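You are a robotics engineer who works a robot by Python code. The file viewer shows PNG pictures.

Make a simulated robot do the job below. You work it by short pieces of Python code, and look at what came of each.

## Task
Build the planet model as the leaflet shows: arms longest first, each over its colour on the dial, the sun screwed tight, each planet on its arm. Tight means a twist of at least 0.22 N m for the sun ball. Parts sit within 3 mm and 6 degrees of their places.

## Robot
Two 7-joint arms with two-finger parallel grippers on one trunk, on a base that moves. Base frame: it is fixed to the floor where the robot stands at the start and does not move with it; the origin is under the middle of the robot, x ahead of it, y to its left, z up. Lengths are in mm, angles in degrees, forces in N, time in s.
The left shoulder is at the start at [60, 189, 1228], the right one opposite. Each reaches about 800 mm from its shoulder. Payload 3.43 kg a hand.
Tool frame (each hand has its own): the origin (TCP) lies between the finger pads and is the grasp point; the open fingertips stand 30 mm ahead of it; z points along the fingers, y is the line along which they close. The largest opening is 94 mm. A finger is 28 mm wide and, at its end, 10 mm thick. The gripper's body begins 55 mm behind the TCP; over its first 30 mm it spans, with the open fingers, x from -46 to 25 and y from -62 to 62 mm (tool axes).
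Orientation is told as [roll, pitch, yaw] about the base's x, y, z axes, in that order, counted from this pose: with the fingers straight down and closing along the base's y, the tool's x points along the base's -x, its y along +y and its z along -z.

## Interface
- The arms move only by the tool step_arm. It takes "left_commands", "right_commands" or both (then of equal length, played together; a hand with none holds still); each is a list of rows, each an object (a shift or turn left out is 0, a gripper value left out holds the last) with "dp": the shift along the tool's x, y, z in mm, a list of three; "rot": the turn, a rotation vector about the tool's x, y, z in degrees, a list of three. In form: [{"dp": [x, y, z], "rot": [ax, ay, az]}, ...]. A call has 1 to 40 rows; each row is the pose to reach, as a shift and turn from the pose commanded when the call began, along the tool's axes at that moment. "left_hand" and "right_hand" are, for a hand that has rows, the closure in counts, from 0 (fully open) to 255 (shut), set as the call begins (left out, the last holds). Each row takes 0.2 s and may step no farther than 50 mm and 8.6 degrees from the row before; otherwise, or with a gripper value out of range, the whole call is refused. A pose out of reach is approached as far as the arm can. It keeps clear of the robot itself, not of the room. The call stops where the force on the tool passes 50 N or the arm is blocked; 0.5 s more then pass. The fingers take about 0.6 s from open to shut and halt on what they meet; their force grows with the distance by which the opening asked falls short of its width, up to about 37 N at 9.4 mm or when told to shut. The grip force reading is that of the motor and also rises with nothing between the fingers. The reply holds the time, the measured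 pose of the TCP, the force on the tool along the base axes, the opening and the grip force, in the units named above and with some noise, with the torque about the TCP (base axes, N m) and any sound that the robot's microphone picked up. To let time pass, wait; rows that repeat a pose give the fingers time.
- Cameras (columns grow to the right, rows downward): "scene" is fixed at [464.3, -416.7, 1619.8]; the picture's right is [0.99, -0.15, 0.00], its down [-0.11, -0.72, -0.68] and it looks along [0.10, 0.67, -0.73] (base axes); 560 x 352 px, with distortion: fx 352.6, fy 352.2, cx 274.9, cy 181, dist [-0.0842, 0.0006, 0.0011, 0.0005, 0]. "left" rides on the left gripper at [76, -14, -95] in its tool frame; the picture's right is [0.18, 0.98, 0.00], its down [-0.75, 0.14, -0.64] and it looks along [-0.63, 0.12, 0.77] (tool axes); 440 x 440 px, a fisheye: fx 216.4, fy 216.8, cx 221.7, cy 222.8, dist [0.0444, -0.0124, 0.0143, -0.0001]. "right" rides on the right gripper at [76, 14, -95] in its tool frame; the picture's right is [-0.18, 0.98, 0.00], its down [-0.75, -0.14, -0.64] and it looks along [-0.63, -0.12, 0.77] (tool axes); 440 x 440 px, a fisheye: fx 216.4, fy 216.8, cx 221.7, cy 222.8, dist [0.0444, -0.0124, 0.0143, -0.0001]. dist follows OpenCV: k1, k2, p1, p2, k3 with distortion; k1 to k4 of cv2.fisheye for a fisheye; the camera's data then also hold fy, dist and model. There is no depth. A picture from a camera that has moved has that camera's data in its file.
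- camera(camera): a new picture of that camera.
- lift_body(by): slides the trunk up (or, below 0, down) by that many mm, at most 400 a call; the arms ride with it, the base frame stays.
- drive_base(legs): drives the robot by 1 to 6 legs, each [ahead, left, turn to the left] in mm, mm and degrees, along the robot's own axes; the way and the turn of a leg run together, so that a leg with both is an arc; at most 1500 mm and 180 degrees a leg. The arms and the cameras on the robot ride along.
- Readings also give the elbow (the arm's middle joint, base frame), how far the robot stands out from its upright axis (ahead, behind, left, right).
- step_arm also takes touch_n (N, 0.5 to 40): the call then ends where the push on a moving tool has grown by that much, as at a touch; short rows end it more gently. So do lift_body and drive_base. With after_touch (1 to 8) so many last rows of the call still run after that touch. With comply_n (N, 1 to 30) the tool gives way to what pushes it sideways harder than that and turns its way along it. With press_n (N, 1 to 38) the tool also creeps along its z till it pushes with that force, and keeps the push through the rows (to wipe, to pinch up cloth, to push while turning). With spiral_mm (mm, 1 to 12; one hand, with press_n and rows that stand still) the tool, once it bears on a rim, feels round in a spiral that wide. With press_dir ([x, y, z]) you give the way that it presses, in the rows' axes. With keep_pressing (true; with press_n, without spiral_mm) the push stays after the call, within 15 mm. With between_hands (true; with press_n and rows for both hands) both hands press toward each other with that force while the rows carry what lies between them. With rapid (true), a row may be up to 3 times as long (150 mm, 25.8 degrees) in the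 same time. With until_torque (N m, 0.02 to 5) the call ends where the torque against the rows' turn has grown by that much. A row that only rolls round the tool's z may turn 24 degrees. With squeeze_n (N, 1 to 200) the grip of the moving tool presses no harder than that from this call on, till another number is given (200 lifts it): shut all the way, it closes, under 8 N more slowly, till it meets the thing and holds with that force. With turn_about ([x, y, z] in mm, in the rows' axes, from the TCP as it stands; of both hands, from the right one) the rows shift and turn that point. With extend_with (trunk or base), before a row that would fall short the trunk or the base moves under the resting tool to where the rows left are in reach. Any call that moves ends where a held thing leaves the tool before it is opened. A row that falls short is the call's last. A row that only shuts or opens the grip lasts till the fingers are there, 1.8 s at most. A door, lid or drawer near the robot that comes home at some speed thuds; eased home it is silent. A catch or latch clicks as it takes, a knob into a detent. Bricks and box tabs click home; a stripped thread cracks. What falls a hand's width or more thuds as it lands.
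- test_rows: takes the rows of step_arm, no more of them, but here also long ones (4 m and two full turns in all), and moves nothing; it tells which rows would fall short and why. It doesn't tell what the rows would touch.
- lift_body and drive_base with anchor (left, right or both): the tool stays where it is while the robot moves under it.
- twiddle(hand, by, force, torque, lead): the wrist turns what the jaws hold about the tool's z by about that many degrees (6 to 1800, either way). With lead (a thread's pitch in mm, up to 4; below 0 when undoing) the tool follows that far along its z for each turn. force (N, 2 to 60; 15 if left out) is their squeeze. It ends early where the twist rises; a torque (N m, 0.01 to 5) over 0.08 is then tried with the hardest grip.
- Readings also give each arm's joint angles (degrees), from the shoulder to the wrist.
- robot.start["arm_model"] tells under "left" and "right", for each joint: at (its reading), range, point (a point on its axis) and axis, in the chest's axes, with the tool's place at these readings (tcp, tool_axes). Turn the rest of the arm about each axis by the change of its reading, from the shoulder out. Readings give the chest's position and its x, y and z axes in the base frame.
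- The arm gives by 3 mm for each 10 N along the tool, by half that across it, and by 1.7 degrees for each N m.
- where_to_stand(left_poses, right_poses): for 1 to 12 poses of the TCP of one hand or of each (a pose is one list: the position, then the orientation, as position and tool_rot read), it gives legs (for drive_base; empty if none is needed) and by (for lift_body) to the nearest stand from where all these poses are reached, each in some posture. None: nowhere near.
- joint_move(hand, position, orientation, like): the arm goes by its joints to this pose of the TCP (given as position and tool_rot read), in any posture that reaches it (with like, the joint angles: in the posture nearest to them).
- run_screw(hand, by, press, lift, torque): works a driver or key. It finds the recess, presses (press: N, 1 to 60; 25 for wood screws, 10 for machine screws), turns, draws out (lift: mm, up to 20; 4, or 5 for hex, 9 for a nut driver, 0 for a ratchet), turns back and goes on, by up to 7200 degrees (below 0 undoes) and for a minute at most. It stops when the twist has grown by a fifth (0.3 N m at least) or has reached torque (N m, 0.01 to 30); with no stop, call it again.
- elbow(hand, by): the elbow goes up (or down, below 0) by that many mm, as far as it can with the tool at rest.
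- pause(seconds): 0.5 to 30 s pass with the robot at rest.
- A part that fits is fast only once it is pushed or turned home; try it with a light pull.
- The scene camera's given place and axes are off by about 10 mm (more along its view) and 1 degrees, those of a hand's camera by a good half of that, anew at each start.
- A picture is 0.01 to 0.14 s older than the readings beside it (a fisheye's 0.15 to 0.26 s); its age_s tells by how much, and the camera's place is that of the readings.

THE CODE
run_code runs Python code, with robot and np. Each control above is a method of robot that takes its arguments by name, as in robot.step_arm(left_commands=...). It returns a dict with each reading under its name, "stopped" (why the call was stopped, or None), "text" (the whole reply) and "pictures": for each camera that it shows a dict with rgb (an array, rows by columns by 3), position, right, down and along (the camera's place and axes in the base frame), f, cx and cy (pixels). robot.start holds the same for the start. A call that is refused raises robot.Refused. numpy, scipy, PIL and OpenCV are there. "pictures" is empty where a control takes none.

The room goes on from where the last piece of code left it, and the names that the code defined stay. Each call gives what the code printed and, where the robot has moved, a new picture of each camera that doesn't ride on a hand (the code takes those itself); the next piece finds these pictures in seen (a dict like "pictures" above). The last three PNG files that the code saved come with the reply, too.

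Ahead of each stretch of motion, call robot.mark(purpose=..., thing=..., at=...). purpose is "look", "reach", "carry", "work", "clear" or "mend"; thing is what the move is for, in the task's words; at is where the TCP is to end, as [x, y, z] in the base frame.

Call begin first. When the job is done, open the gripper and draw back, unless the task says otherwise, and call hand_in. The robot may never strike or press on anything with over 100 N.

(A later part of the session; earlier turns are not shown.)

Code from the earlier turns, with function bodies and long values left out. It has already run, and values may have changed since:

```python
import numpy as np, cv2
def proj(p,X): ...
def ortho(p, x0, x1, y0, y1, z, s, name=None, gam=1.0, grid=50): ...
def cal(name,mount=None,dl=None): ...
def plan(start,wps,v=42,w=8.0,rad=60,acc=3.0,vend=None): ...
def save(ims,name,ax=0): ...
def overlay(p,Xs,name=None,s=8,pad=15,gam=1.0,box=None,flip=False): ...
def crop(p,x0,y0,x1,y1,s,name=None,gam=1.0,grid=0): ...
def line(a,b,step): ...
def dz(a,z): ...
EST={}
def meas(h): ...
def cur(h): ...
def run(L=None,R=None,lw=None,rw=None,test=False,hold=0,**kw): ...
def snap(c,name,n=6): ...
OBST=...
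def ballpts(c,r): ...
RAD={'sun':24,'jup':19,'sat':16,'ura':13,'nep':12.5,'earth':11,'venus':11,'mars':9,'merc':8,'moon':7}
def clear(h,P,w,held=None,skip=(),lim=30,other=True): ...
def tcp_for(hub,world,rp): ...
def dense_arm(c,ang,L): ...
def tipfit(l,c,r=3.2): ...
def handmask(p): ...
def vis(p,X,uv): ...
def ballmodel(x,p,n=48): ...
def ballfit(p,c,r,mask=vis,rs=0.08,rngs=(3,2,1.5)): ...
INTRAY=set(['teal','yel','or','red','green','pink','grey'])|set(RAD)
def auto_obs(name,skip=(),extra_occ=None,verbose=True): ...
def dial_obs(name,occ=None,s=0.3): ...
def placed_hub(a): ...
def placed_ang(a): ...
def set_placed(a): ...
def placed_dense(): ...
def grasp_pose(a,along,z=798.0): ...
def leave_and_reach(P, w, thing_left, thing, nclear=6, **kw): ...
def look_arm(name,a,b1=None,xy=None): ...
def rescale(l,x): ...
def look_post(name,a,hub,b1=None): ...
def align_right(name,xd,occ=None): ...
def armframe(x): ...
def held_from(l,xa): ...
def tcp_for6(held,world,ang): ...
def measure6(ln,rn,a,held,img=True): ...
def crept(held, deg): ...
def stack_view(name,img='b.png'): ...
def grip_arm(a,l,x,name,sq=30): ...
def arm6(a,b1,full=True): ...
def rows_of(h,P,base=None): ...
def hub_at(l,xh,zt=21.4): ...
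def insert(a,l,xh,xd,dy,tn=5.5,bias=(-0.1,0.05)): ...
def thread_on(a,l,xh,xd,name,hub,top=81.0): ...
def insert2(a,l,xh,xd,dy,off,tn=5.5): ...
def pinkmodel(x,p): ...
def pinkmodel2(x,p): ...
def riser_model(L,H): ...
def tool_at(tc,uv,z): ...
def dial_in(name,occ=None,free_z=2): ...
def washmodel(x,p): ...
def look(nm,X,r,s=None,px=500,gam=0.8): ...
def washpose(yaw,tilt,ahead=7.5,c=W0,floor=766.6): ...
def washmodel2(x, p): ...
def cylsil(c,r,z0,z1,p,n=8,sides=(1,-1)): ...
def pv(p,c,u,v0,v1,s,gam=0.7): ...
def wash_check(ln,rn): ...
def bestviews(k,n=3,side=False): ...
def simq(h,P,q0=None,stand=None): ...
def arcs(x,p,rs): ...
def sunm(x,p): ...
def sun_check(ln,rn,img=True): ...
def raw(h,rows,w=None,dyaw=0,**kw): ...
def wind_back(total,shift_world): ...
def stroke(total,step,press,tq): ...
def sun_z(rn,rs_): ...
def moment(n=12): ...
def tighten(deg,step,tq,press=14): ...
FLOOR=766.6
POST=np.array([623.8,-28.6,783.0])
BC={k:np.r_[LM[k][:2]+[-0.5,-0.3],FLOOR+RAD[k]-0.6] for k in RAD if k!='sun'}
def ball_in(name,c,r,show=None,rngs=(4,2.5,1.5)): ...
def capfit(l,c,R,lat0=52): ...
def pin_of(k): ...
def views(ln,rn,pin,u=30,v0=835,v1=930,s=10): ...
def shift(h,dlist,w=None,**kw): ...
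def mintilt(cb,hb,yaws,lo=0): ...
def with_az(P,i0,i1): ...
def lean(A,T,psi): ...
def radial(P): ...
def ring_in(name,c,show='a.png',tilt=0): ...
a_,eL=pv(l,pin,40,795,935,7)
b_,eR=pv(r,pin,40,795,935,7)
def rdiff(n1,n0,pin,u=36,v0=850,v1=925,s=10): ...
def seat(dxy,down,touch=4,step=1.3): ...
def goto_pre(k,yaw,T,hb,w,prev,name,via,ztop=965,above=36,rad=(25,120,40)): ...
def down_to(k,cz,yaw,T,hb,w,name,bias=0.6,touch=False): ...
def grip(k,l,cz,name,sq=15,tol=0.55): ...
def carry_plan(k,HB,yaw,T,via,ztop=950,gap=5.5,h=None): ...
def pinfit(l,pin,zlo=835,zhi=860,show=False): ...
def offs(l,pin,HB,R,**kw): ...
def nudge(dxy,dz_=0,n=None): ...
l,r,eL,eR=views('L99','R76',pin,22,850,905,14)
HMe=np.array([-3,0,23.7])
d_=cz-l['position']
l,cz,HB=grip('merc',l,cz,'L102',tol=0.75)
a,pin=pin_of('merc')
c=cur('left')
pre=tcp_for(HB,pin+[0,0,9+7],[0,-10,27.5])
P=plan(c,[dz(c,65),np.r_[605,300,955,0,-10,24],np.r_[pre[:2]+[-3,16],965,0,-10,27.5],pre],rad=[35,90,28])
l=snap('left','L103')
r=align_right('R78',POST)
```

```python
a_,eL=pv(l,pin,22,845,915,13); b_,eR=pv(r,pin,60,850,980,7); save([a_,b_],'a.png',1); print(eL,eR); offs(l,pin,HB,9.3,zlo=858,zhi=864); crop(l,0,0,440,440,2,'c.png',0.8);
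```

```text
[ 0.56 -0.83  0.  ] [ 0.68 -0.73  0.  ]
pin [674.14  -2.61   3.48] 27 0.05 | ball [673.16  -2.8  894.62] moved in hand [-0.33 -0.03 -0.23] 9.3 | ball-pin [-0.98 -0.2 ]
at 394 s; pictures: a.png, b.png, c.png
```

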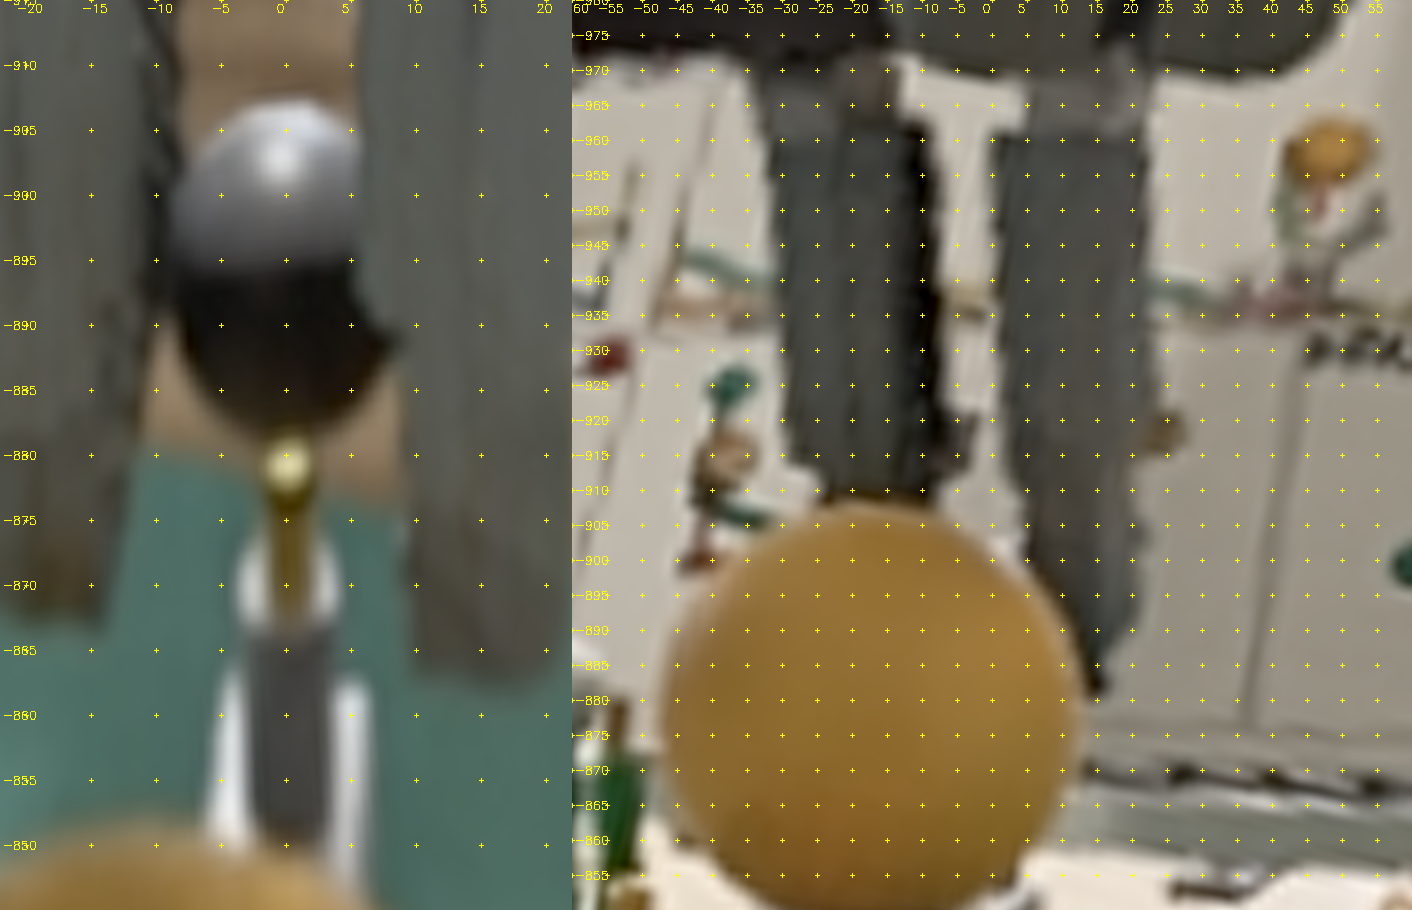

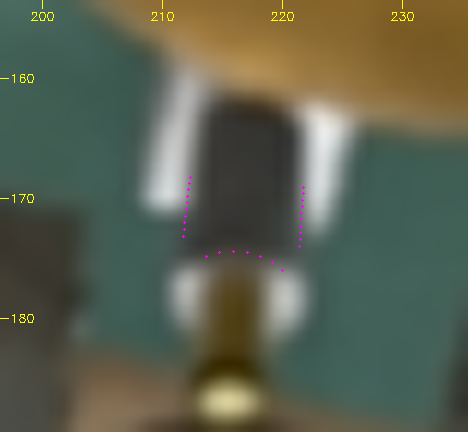

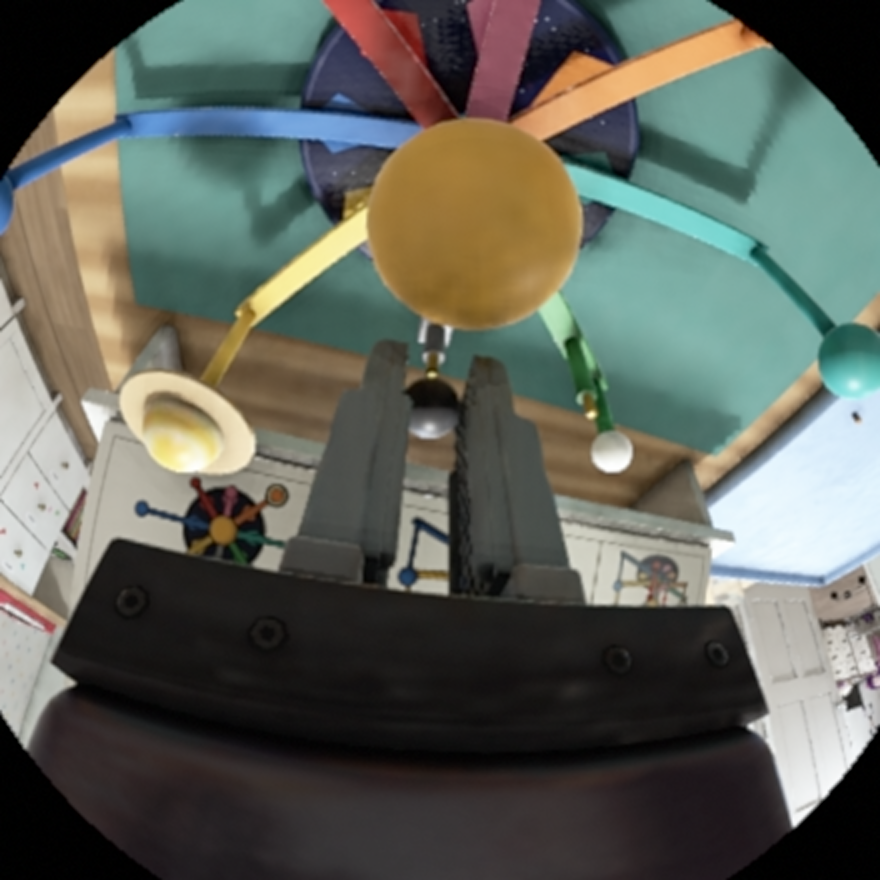

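```python
c=cur('left'); g=c+[0.45,-0.05,-4,0,0,0]
r=run(line(c,g,2.1)+line(g,dz(g,-15),1.3),touch_n=5); print('went down',c[2]-EST['left'][2])
l,r,eL,eR=views('L104','R79',pin,22,845,905,14)
```

```text
L t 397.3 est [666.56  -6.74 901.47  -0.03 -10.05  27.54] meas-aim [-0.6  -0.62  2.87 -0.06 -0.   -0.05] F [0.0, -1.9, 0.3] M [-0.06, 0.0, -0.01] w 17.6 ff 11.5 q [-12  51  29  58 -14  38  73] chest z 1190.9
    ["left joints allow a turn about the tool's z of: [240.0, -100.0]", "stopped in row 14 (left hand): the force on the tool changed by as much as was asked; the commanded pose now lies on the row's line, as far along as the tool got"]
went down 16.12754922914496
dial R [623.31 -26.44 784.47 -62.24] 81 0.11
at 397 s; pictures: scene, a.png
```

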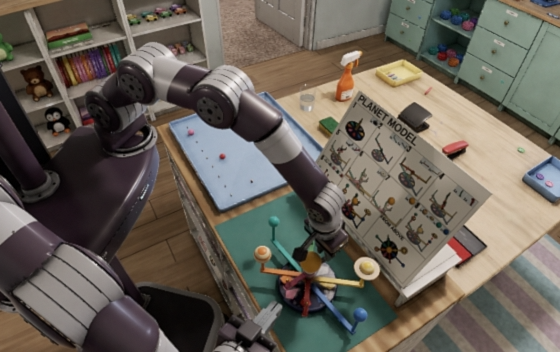

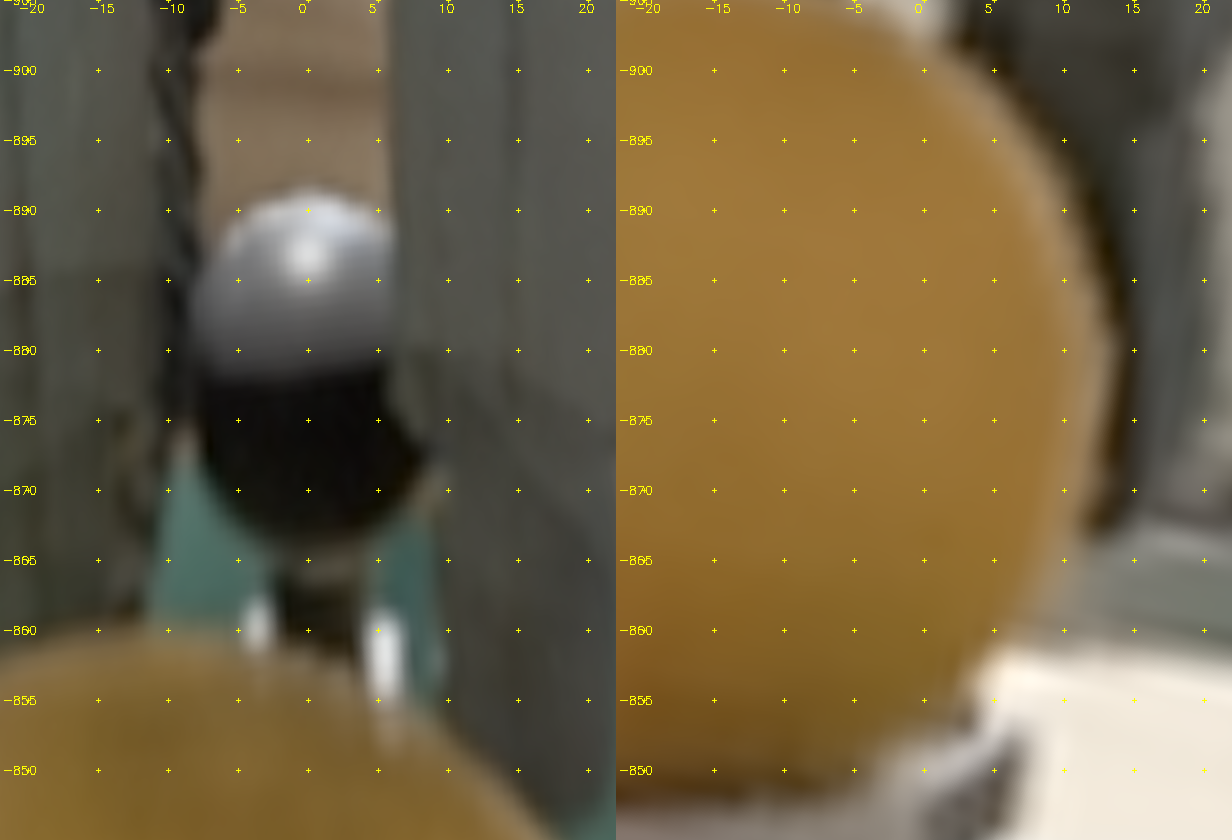

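```python
OBST['merc']=ballpts(pin+[0,0,0.5],9.3)
HV=np.array([0,0,20.5])
P,ok=goto_pre('venus',58,0,HV,34,'Mercury','Venus',[530,280,945],ztop=962,above=34)
if ok:
    leave_and_reach(P,34,'Mercury','Venus',hold=1)
    l,cz=ball_in('L105',BC['venus'],RAD['venus'],None,rngs=(5,3,1.5)); overlay(l,ballmodel(np.r_[cz,11.6],l)[0],'a.png',5,65,0.8)
```

```text
clearance 23 rows {'arm_green': (30.8, 1), 'arm_grey': (13.0, 1), 'venus': (18.5, 23), 'washer': (29.1, 1), 'sun': (15.6, 1), 'merc': (6.3, 1)}
23 rows every row is in reach
J5 [-11  -8  -4   0   0   0   0   0   0   0   0   0   0   0   0   0   0   0   0   0   0   0   0]
L t 397.9 est [666.4   -6.69 901.51  -0.02 -10.05  27.52] meas-aim [-0.49  0.16  0.14  0.04  0.01 -0.05] F [0.6, 0.0, -0.3] M [0.0, -0.02, 0.0] w 33.9 ff 0.0 q [-12  51  29  58 -14  38  73] chest z 1191.0
    ['left_mean force: [0.1, -0.53, -0.43]', 'right_mean force: [-0.11, 0.0, 0.04]', "left joints allow a turn about the tool's z of: [240.0, -100.0]"]
L t 403.5 est [328.9  639.98 832.49   0.13  -0.08  57.97] meas-aim [ 2.11 -0.8   0.41  0.21 -0.14 -0.06] F [-0.7, 0.1, 0.2] M [-0.01, 0.0, -0.01] w 33.9 ff 0.1 q [ 98  44  41  75   0  19 -17] chest z 1189.9
    ["left joints allow a turn about the tool's z of: [150.0, -190.0]"]
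L105 ball [327.58 639.58 777.6 ] r 11.62 48 0.11 0.94 tool [ 1.11  0.78 54.89]
at 404 s; pictures: scene, a.png
```

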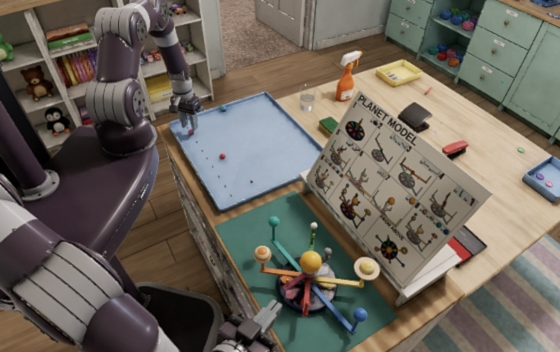

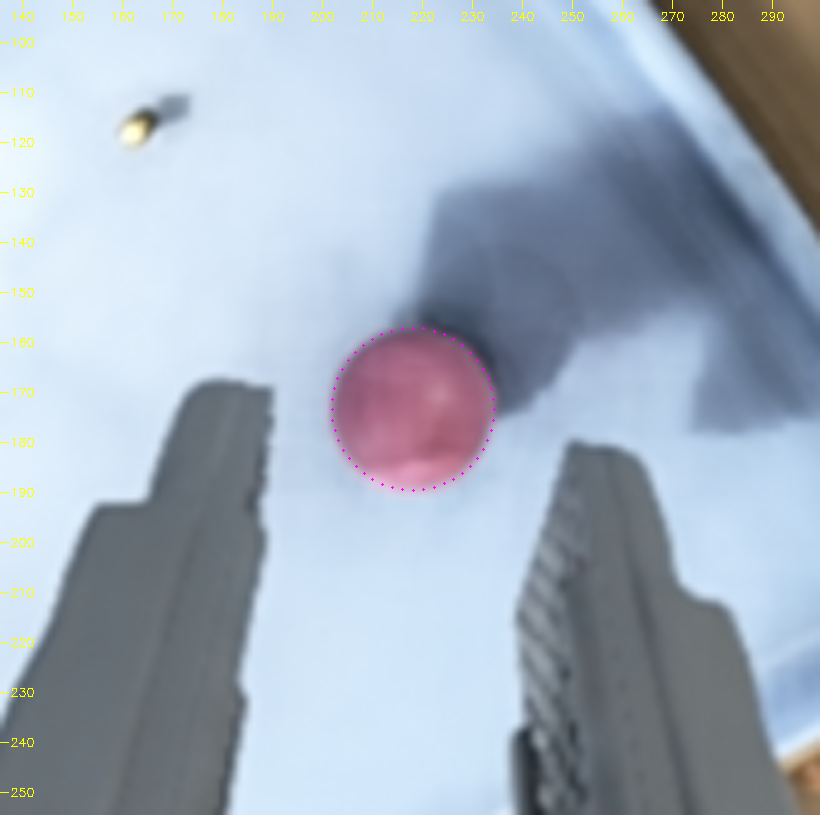

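```python
HV=np.array([0,0,19.0])
l,cz=down_to('venus',cz,58,0,HV,None,'L106',bias=0.2,touch=True)
hb=l['Rt'].T@(cz-l['tcp'])
if abs(hb[1])<2.5 and abs(hb[0])<4 and EST['left'][2]<799:
    d_=cz-l['position']; cz=l['position']+d_*(EST['left'][2]-29.8+11.0-l['position'][2])/d_[2]
    l,cz,HB=grip('venus',l,cz,'L107',tol=0.7)
    keep=EST['right'].copy(); EST['right']=meas('right'); 
    P,pin,ok=carry_plan('venus',HB,32,0,[500,230,955],ztop=965,gap=6); print(EST['right']); EST['right']=keep; print(np.round(P[-8:]))
```

```text
L t 406.3 est [326.43 640.14 795.97   0.06  -0.08  57.96] meas-aim [-1.94  0.88  2.37  0.16 -0.19 -0.09] F [0.7, -0.2, 0.8] M [0.0, 0.0, 0.02] w 33.9 ff 0.3 q [ 98  51  41  71   0  17 -17] chest z 1189.9
    ["left joints allow a turn about the tool's z of: [150.0, -190.0]", "stopped in row 10 (left hand): the force on the tool changed by as much as was asked; the commanded pose now lies on the row's line, as far along as the tool got"]
L106 ball [327.4  641.13 777.6 ] r 11.71 46 0.2 0.78 tool [-1.33 -0.32 18.37]
L t 407.5 est [326.3  640.14 796.     0.11  -0.03  57.97] meas-aim [-0.38  0.    0.1   0.15  0.17  0.01] F [0.7, -0.1, -0.6] M [0.0, 0.03, 0.01] w 22.6 ff 13.8 q [ 98  51  41  71  -1  17 -17] chest z 1189.9
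    ['left_mean force: [-0.08, 0.03, -0.08]', 'right_mean force: [0.27, -0.1, 0.11]', "left joints allow a turn about the tool's z of: [150.0, -190.0]"]
L107 ball [327.46 642.08 777.17] r 11.79 24 0.19 0.88 tool [-2.25  0.01 18.83]
clearance 23 rows {'arm_pink': (7.9, 23), 'sun': (30.6, 22), 'jup': (26.0, 20), 'ura': (32.2, 17), 'right': (19.5, 23)}
23 rows every row is in reach
J5 [0 0 0 0 0 0 0 0 0 0 0 0 0 0 0 0 0 0 0 0 0 0 0]
[ 500.89 -173.44  963.98    0.19  -69.92   47.64]
[[520. 134. 958.  -0.  -0.  40.]
 [529.  93. 960.   0.   0.  39.]
 [538.  52. 961.   0.   0.  37.]
 [546.  12. 963.   0.   0.  35.]
 [555. -29. 963.   0.   0.  33.]
 [560. -53. 941.   0.   0.  32.]
 [561. -59. 921.   0.   0.  32.]
 [562. -61. 914.   0.   0.  32.]]
at 408 s; pictures: scene, a.png
```

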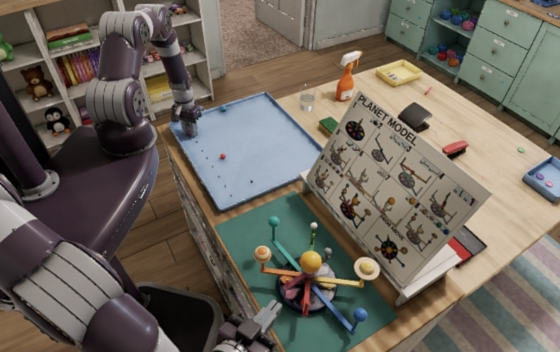

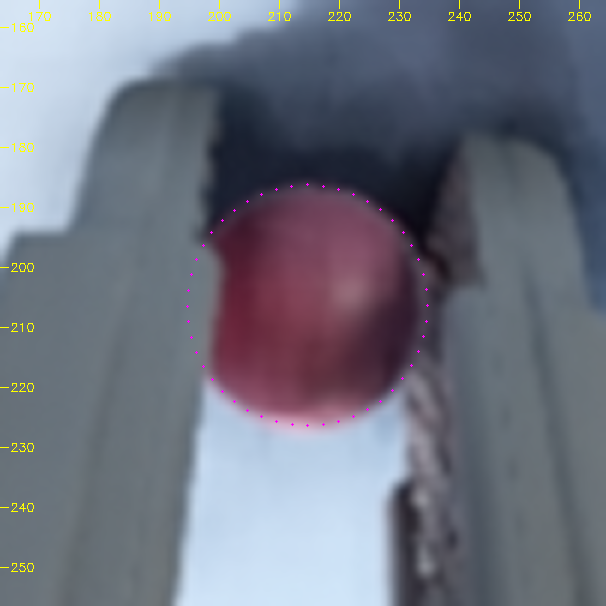

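```python
P,pin,ok=carry_plan('venus',HB,14,0,[515,230,960],ztop=970,gap=6)
cl=clear('left',P+[dz(P[-1],-16)],36,lim=45)
if ok and cl.get('right',(99,))[0]>20:
    robot.mark(purpose='carry',thing='Venus',at=[float(v) for v in P[-1][:3]-[0,0,14]])
    run(P,hold=2)
    l,r,eL,eR=views('L108','R80',pin,26,845,915,13); print(eL,eR); offs(l,pin,HB,11.7,zlo=850,zhi=862)
```

```text
clearance 23 rows {'arm_pink': (7.9, 23), 'sun': (29.0, 23), 'jup': (32.2, 20)}
23 rows every row is in reach
J5 [0 0 0 0 0 0 0 0 0 0 0 0 0 0 0 0 0 0 0 0 0 0 0]
clearance 24 rows {'arm_red': (38.7, 24), 'arm_pink': (15.1, 24), 'arm_grey': (41.6, 24), 'washer': (40.6, 24), 'sun': (29.1, 23), 'jup': (26.1, 24), 'ura': (36.6, 17), 'right': (30.8, 24)}
L t 413.4 est [561.2  -59.49 914.82   0.06  -0.07  14.1 ] meas-aim [-0.11  1.11  0.71  0.1  -0.11  0.17] F [0.1, -0.3, -0.3] M [-0.03, -0.01, -0.03] w 22.6 ff 13.7 q [-21  44  28  72   0  36  58] chest z 1189.5
    ['left_mean force: [0.01, -0.16, -0.03]', 'right_mean force: [0.2, -0.03, 0.14]', "left joints allow a turn about the tool's z of: [230.0, -110.0]"]
dial R [624.   -26.28 784.04 -62.19] 81 0.1
[ 0.36 -0.93  0.  ] [ 0.78 -0.63  0.  ]
pin [563.51 -61.75   3.01] 20 0.2 | ball [563.4  -58.9  895.99] moved in hand [-0.34  0.58 -0.31] 11.93 | ball-pin [-0.11  2.85]
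at 413 s; pictures: scene, a.png, b.png
```

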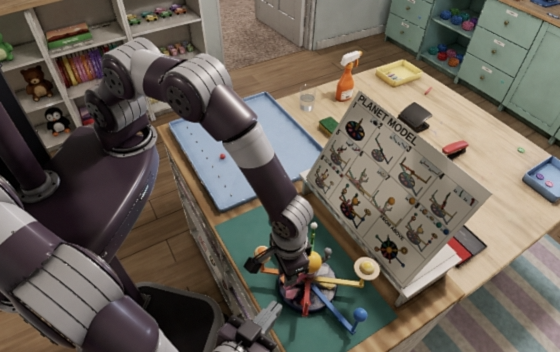

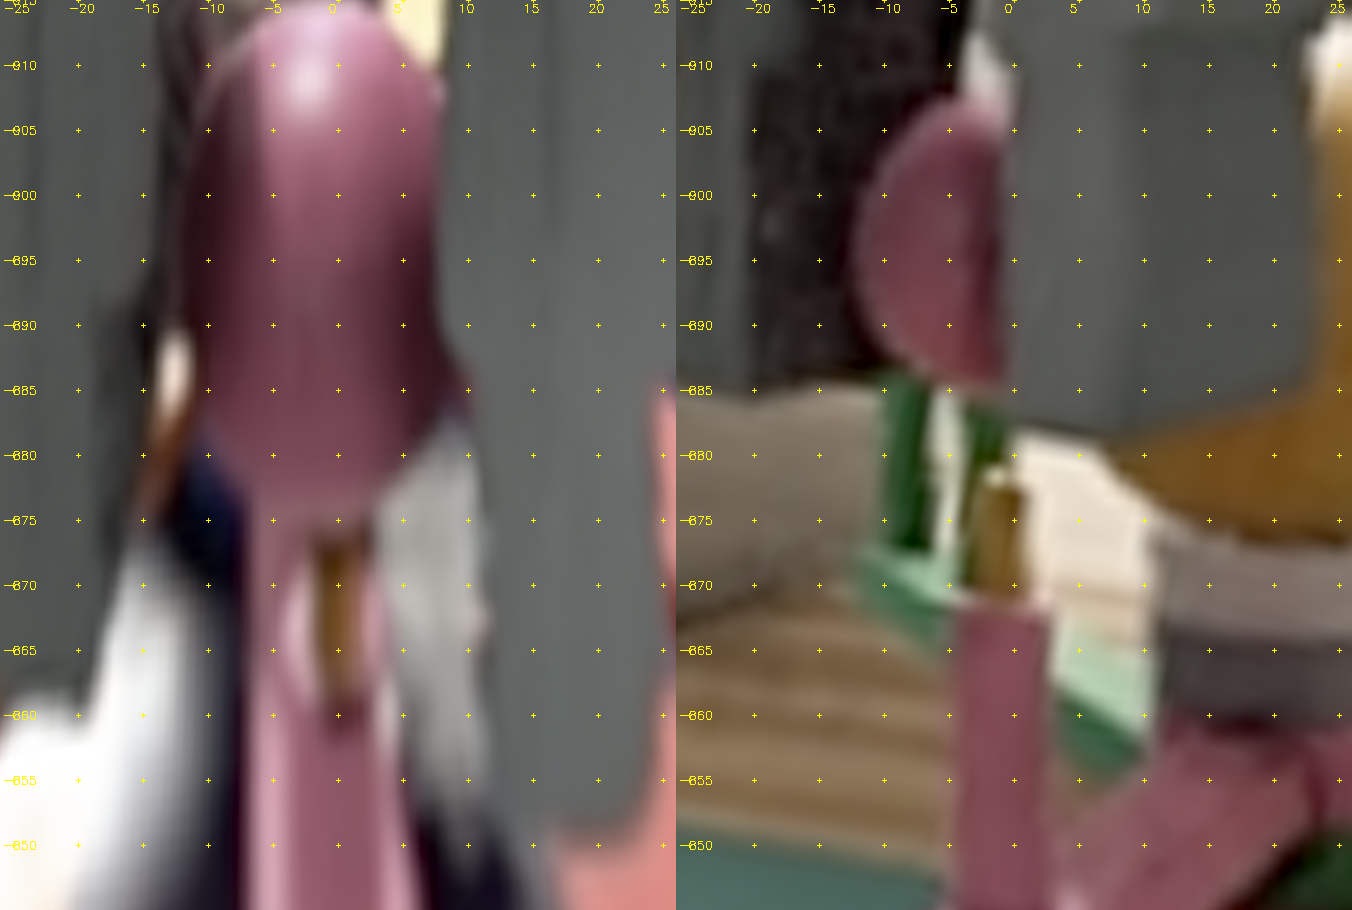

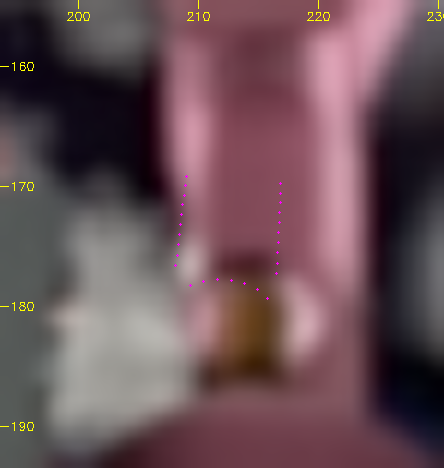

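```python
nudge((-1.5,-1.7),-3.0)
l,r,eL,eR=views('L109','R81',pin,24,850,912,14); print((l['tcp']+l['Rt']@HB-pin))
```

```text
L t 414.8 est [559.64 -61.27 912.42   0.07  -0.1   14.11] meas-aim [-0.13 -0.17  1.23  0.03 -0.1   0.04] F [0.3, -0.3, 0.6] M [0.0, -0.01, 0.0] w 22.6 ff 14.4 q [-21  44  28  72   0  35  58] chest z 1189.5
    ['left_mean force: [-0.15, -0.17, -0.57]', 'right_mean force: [-0.5, 0.37, -0.25]', "left joints allow a turn about the tool's z of: [230.0, -110.0]"]
dial R [623.95 -26.42 784.06 -62.27] 81 0.09
[-1.64 -0.68 15.59]
at 415 s; pictures: scene, a.png
```

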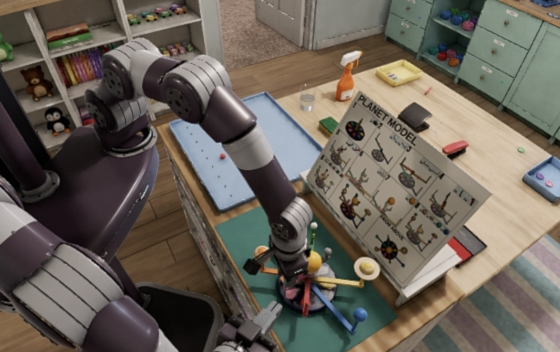

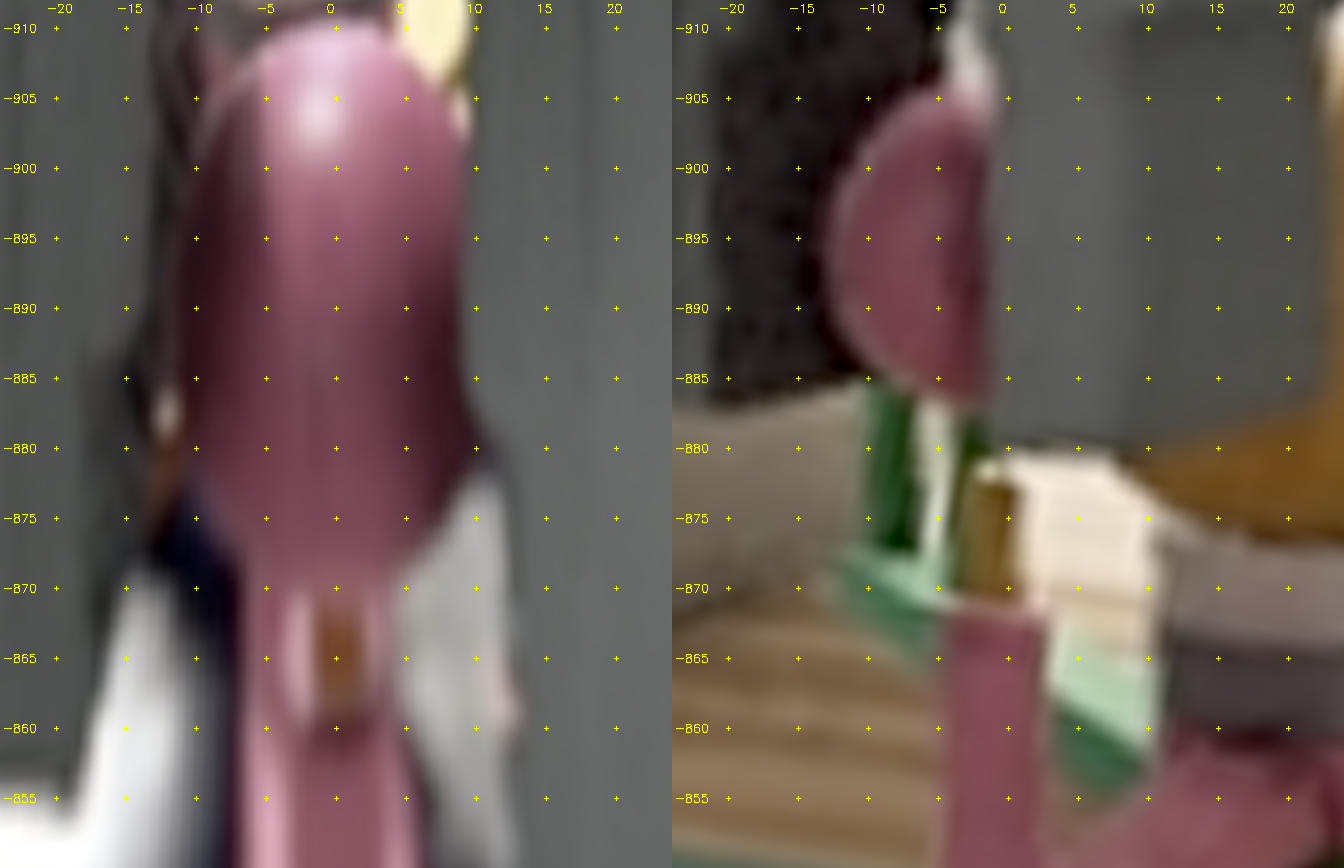

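```python
r=seat((0.15,-0.15),16,touch=5)
l,r,eL,eR=views('L110','R82',pin,24,845,905,14)
```

```text
L t 417.7 est [559.58 -61.34 897.16   0.05  -0.14  14.11] meas-aim [-0.18 -0.2   2.16 -0.05 -0.14  0.  ] F [-1.2, 1.0, 4.5] M [0.05, -0.01, -0.01] w 22.6 ff 13.9 q [-21  46  28  71   0  34  58] chest z 1189.6
    ["left joints allow a turn about the tool's z of: [230.0, -110.0]"]
went down 15.3
dial R [624.02 -26.56 783.95 -62.24] 81 0.1
at 418 s; pictures: scene, a.png
```

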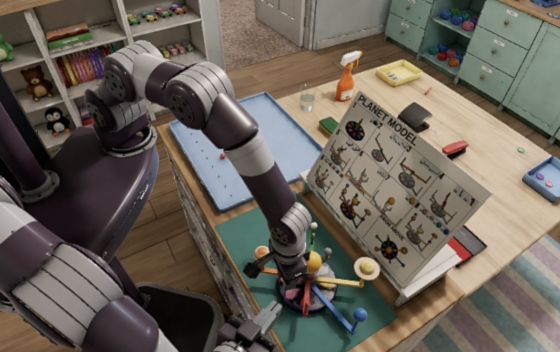

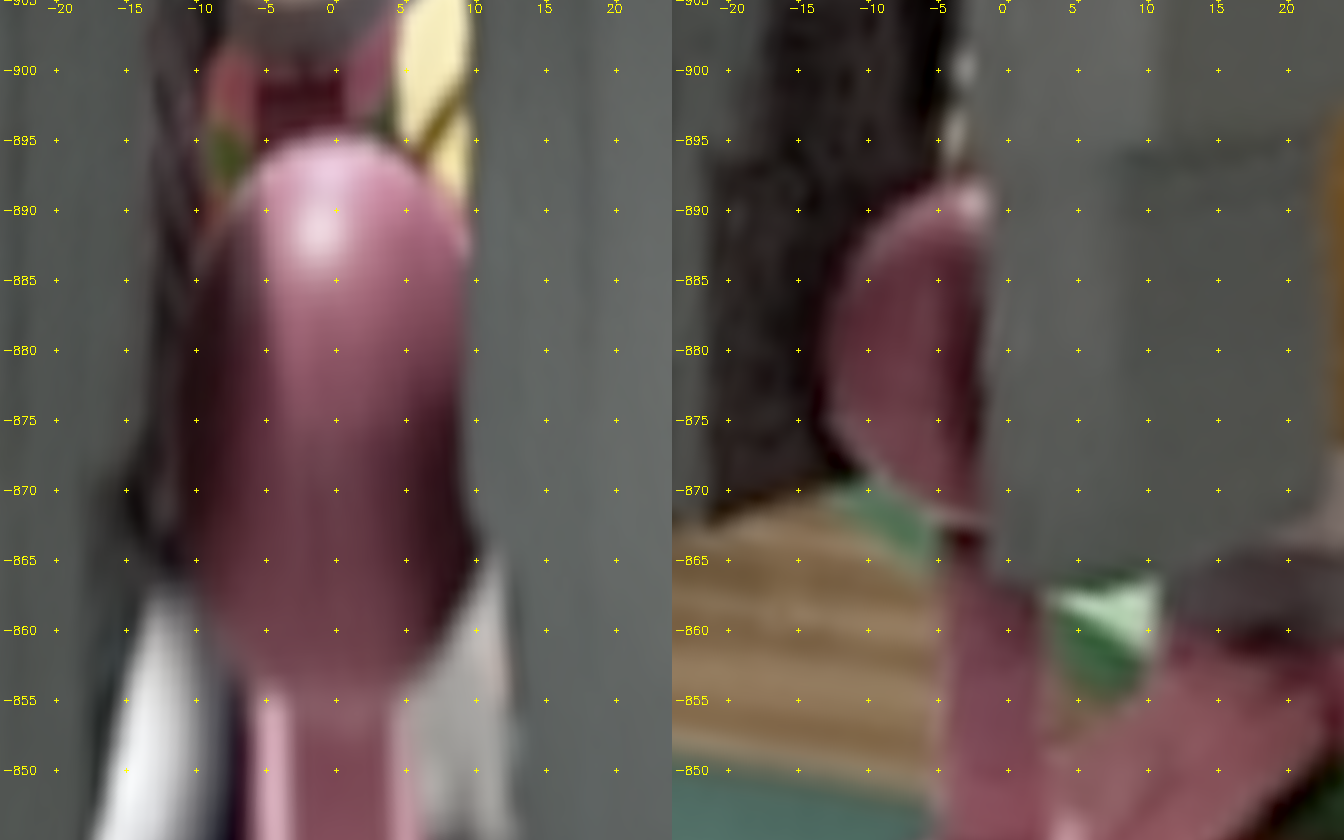

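```python
OBST['venus']=ballpts(pin+[0,0,2],11.7)
obsE=[]
for nm in ('L56','L57','L94','L95','L105'):
    p=cal(nm); c0=BC['earth']; uv=proj(p,c0)[0]
    if vis(p,c0[None],uv[None])[0]:
        cc,rad,inf=ballfit(p,c0,12,rngs=(6,3,1.5)); d_=cc-p['position']; cz=p['position']+d_*(778.0-p['position'][2])/d_[2]; print(nm,cz,rad*np.linalg.norm(cz-p['position'])/np.linalg.norm(d_),inf['n'],inf['inl'])
        if inf['n']>25 and inf['inl']>0.6: obsE.append(cz)
ims=[ortho(cal(n),410,510,720,830,FLOOR,7,None,0.8,10) for n in('L56','L94')]; save(ims,'a.png',1); print(np.mean(obsE,0))
```

```text
L56 [458.78 770.66 778.  ] 13.025871169190252 43 0.81
L57 [457.97 770.66 778.  ] 11.7953381553954 27 0.81
[458.38 770.66 778.  ]
at 418 s; pictures: a.png
```

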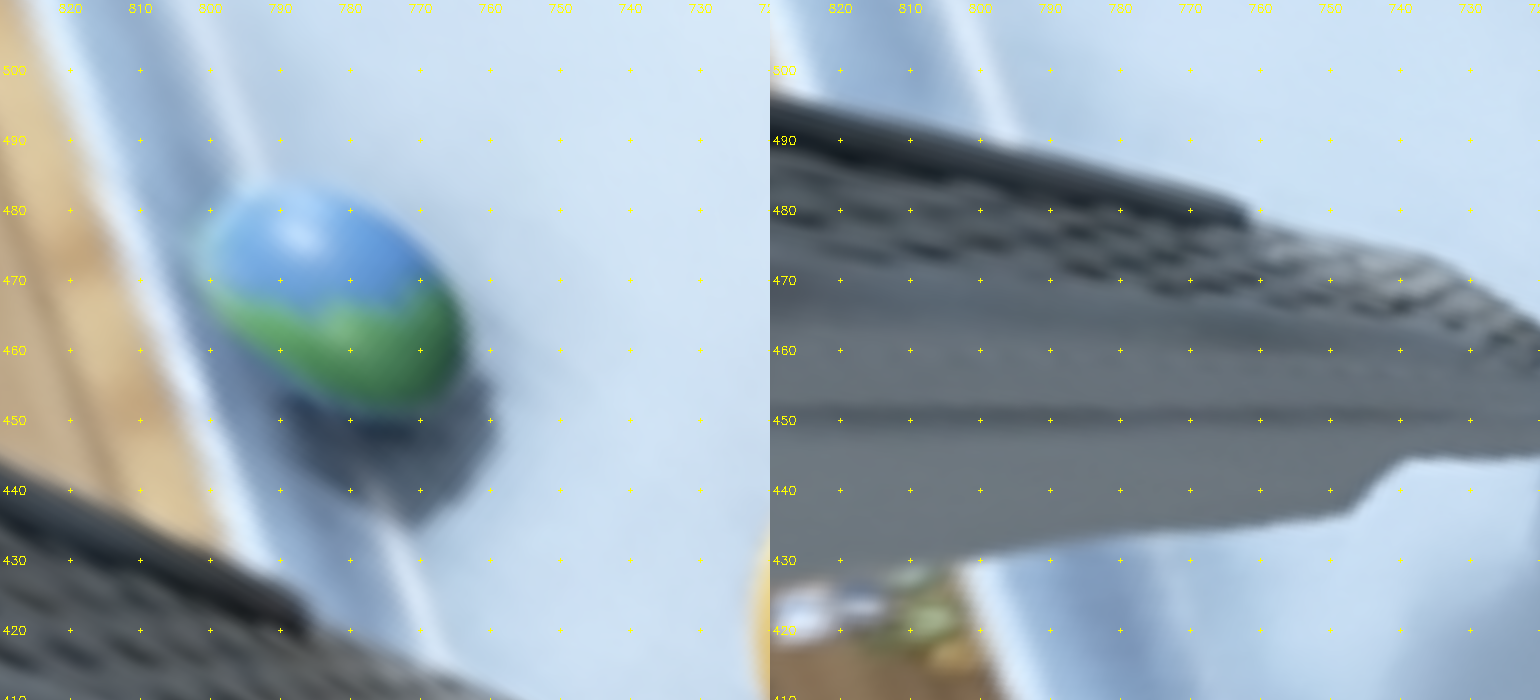

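```python
BC['earth']=np.array([458.2,770.3,778.2]); RAD['earth']=12.3; OBST['earth']=ballpts(BC['earth'],12.3)
HE=np.array([-4,0,20.4])
P,ok=goto_pre('earth',111.3,7,HE,37,'Venus','Earth',[510,300,955],ztop=968,above=34)
if ok:
    leave_and_reach(P,37,'Venus','Earth',hold=1)
    l,cz=ball_in('L111',BC['earth'],RAD['earth'],None,rngs=(5,3,1.5)); overlay(l,ballmodel(np.r_[cz,12.3],l)[0],'a.png',6,50,0.8)
    snap('right','R83'); stack_view('R83','b.png')
```

```text
clearance 25 rows {'arm_pink': (15.5, 1), 'earth': (18.3, 25), 'sun': (31.0, 1), 'jup': (26.0, 1), 'ura': (34.6, 8), 'venus': (6.6, 1), 'right': (30.7, 1)}
25 rows every row is in reach
J5 [ 0  0  0  0  0  0  0  0  0  0  0  0  0  0  0  0  0  0  0  0  0 -2 -4 -6 -7]
L t 418.7 est [559.61 -61.25 897.52   0.1   -0.14  14.12] meas-aim [ 0.13  0.36  1.41  0.16 -0.01  0.04] F [-1.5, 0.3, 0.1] M [0.0, 0.01, 0.03] w 36.8 ff 0.0 q [-21  46  28  71   0  34  58] chest z 1189.5
    ['left_mean force: [0.03, -0.33, 0.39]', 'right_mean force: [-0.53, -0.09, -0.1]', "left joints allow a turn about the tool's z of: [230.0, -110.0]"]
L t 424.8 est [462.4  765.09 828.21   0.1   -6.8  111.24] meas-aim [ 1.85  0.81 -3.75  0.1   0.2  -0.06] F [0.2, -0.5, 0.3] M [-0.01, -0.01, 0.01] w 36.8 ff 0.1 q [86 78 13 39 -7 45 53] chest z 1189.9
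    ["left joints allow a turn about the tool's z of: [220.0, -120.0]"]
L111 ball [457.97 771.22 778.2 ] r 13.06 46 0.15 0.78 tool [-1.34  1.82 50.53]
dial R [623.62 -27.93 784.02 -62.42] 82 0.07
at 425 s; pictures: scene, a.png, b.png
```

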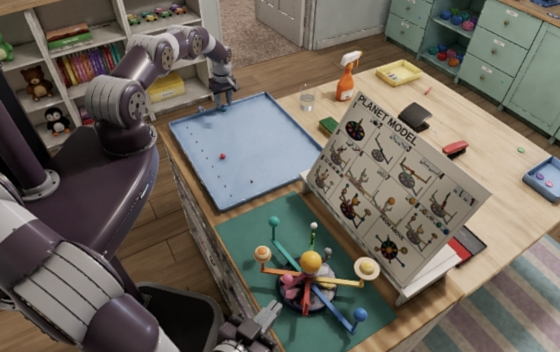

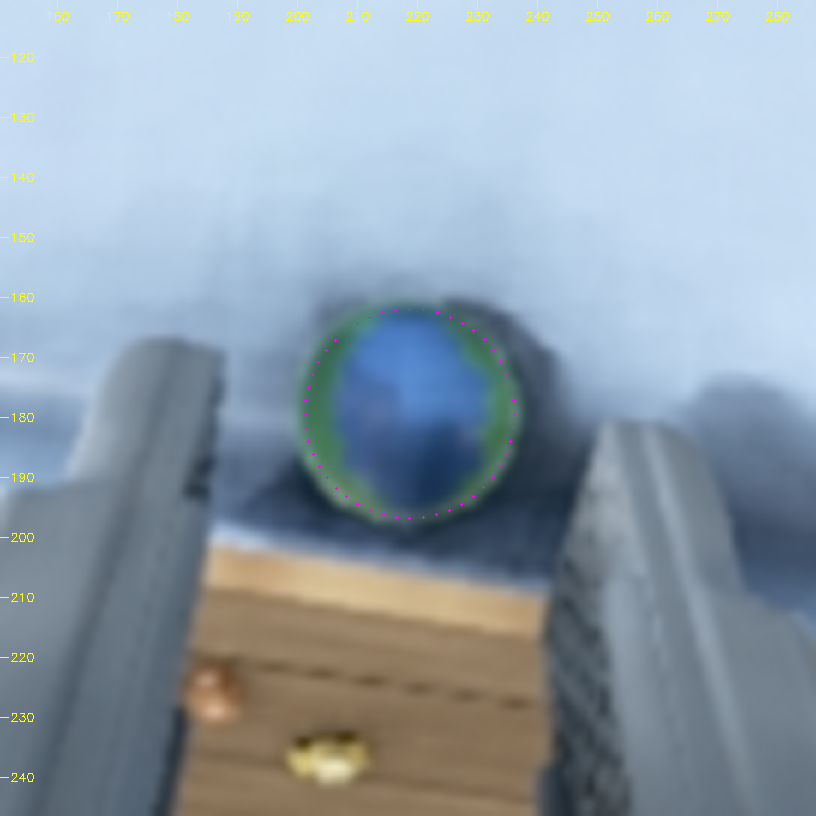

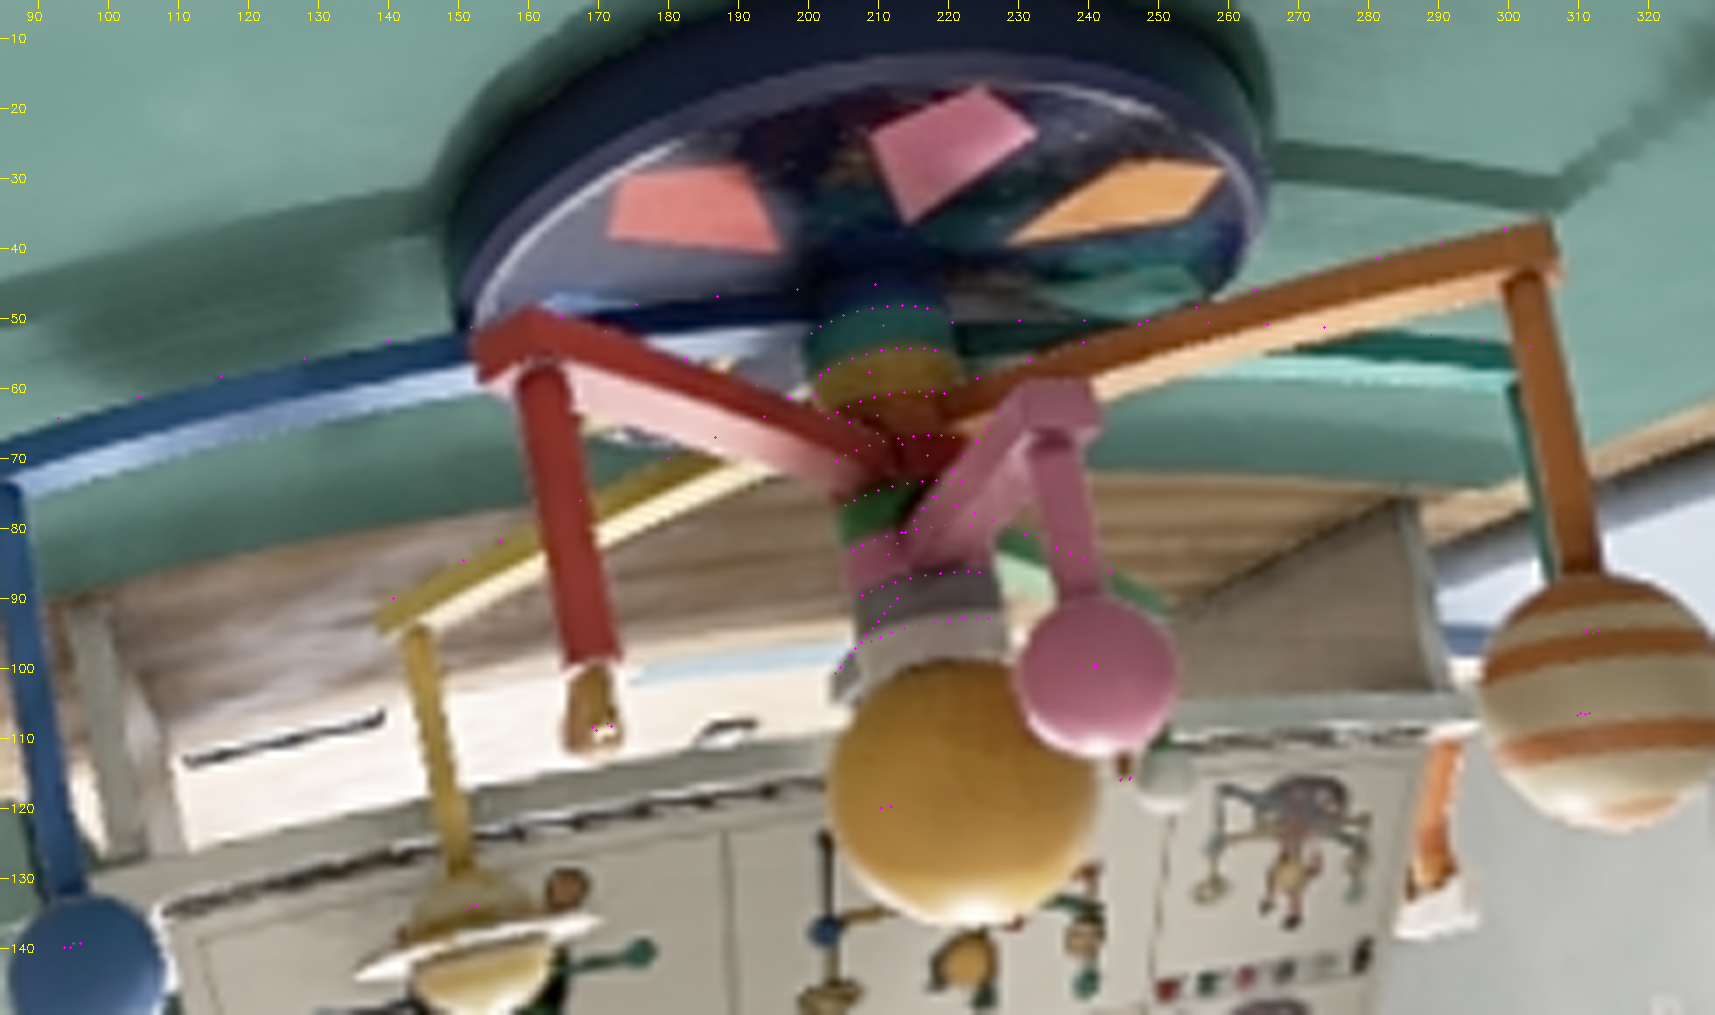

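```python
RAD['earth']=13.0; d_=cz-l['position']; cz=l['position']+d_*(779.0-l['position'][2])/d_[2]
HE=np.array([-3.5,0,19.6])
l,cz=down_to('earth',cz,111.3,7,HE,None,'L112',bias=0.2,touch=True)
hb=l['Rt'].T@(cz-l['tcp']); fl=(l['tcp']+l['Rt']@[14,0,30])[2]; print('floor by touch',fl)
if abs(hb[1])<2.5 and abs(hb[0]+3.5)<4 and fl<769:
    d_=cz-l['position']; cz=l['position']+d_*(fl+0.2+12.5-l['position'][2])/d_[2]
    l,cz,HB=grip('earth',l,cz,'L113',tol=0.7)
    a,pin=pin_of('earth'); OBST.pop('earth',None); INTRAY.discard('earth'); c=cur('left'); pre=tcp_for(HB,pin+[0,0,12.6+6.5],[0,-7,68])
    P=plan(c,[dz(c,65),np.r_[600,290,950,0,-7,82],np.r_[pre[:2]+[-3,12],960,0,-7,68],pre],rad=[35,120,28])
    clear('left',P,26,ballpts(HB,13),lim=35); t=run(P,test=True); print(np.round(P[-7:])); print(np.round(simq('left',P)[:,4:6]).astype(int).T)
```

```text
L t 427.4 est [460.4  764.74 798.03   0.02  -6.89 111.3 ] meas-aim [ 0.4  -0.85  3.    0.05  0.27 -0.01] F [-0.2, 0.1, 0.7] M [0.02, -0.03, -0.02] w 36.8 ff 0.3 q [86 85 11 35 -7 45 53] chest z 1189.9
    ["left joints allow a turn about the tool's z of: [220.0, -120.0]", "stopped in row 10 (left hand): the force on the tool changed by as much as was asked; the commanded pose now lies on the row's line, as far along as the tool got"]
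L112 ball [459.08 771.58 779.  ] r 13.24 47 0.1 0.98 tool [-4.52 -1.26 19.72]
floor by touch 766.5679555956691
L t 428.0 est [461.86 765.1  797.84   0.08  -6.83 111.26] meas-aim [ 0.45 -0.44 -0.57  0.2   0.21 -0.12] F [0.0, 0.0, -0.1] M [0.01, 0.01, 0.0] w 36.8 ff 0.1 q [86 86 10 34 -7 46 53] chest z 1189.9
    ["left joints allow a turn about the tool's z of: [220.0, -120.0]"]
L t 429.1 est [462.17 764.95 797.86   0.11  -6.89 111.27] meas-aim [ 1.19 -0.59  0.09  0.08 -0.2   0.05] F [0.4, -0.2, 1.5] M [0.02, -0.04, 0.04] w 24.6 ff 12.6 q [86 85 11 34 -7 45 53] chest z 1189.9
    ['left_mean force: [-0.14, -0.08, 0.92]', 'right_mean force: [-0.01, 0.01, 0.04]', "left joints allow a turn about the tool's z of: [220.0, -120.0]"]
L113 ball [459.47 771.49 779.27] r 13.23 23 0.09 1.0 tool [-4.8  0.1 19.3]
clearance 23 rows {'arm_green': (8.4, 23), 'arm_grey': (29.4, 23), 'moon': (12.4, 23), 'merc': (22.2, 23)}
23 rows every row is in reach
[[616. 203. 953.   0.  -7.  77.]
 [624. 162. 955.   0.  -7.  74.]
 [631. 122. 957.   0.  -7.  72.]
 [639.  81. 959.   0.  -7.  69.]
 [645.  53. 942.   0.  -7.  68.]
 [646.  47. 922.   0.  -7.  68.]
 [646.  45. 916.   0.  -7.  68.]]
[[ -7  -7  -8  -9 -10 -12 -13 -15 -16 -18 -18 -18 -18 -17 -16 -15 -14 -13 -11 -11 -10 -10 -11]
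 [ 45  45  43  37  32  28  25  23  22  21  21  21  23  24  26  28  31  34  37  41  42  41  41]]
at 429 s; pictures: scene, a.png
```

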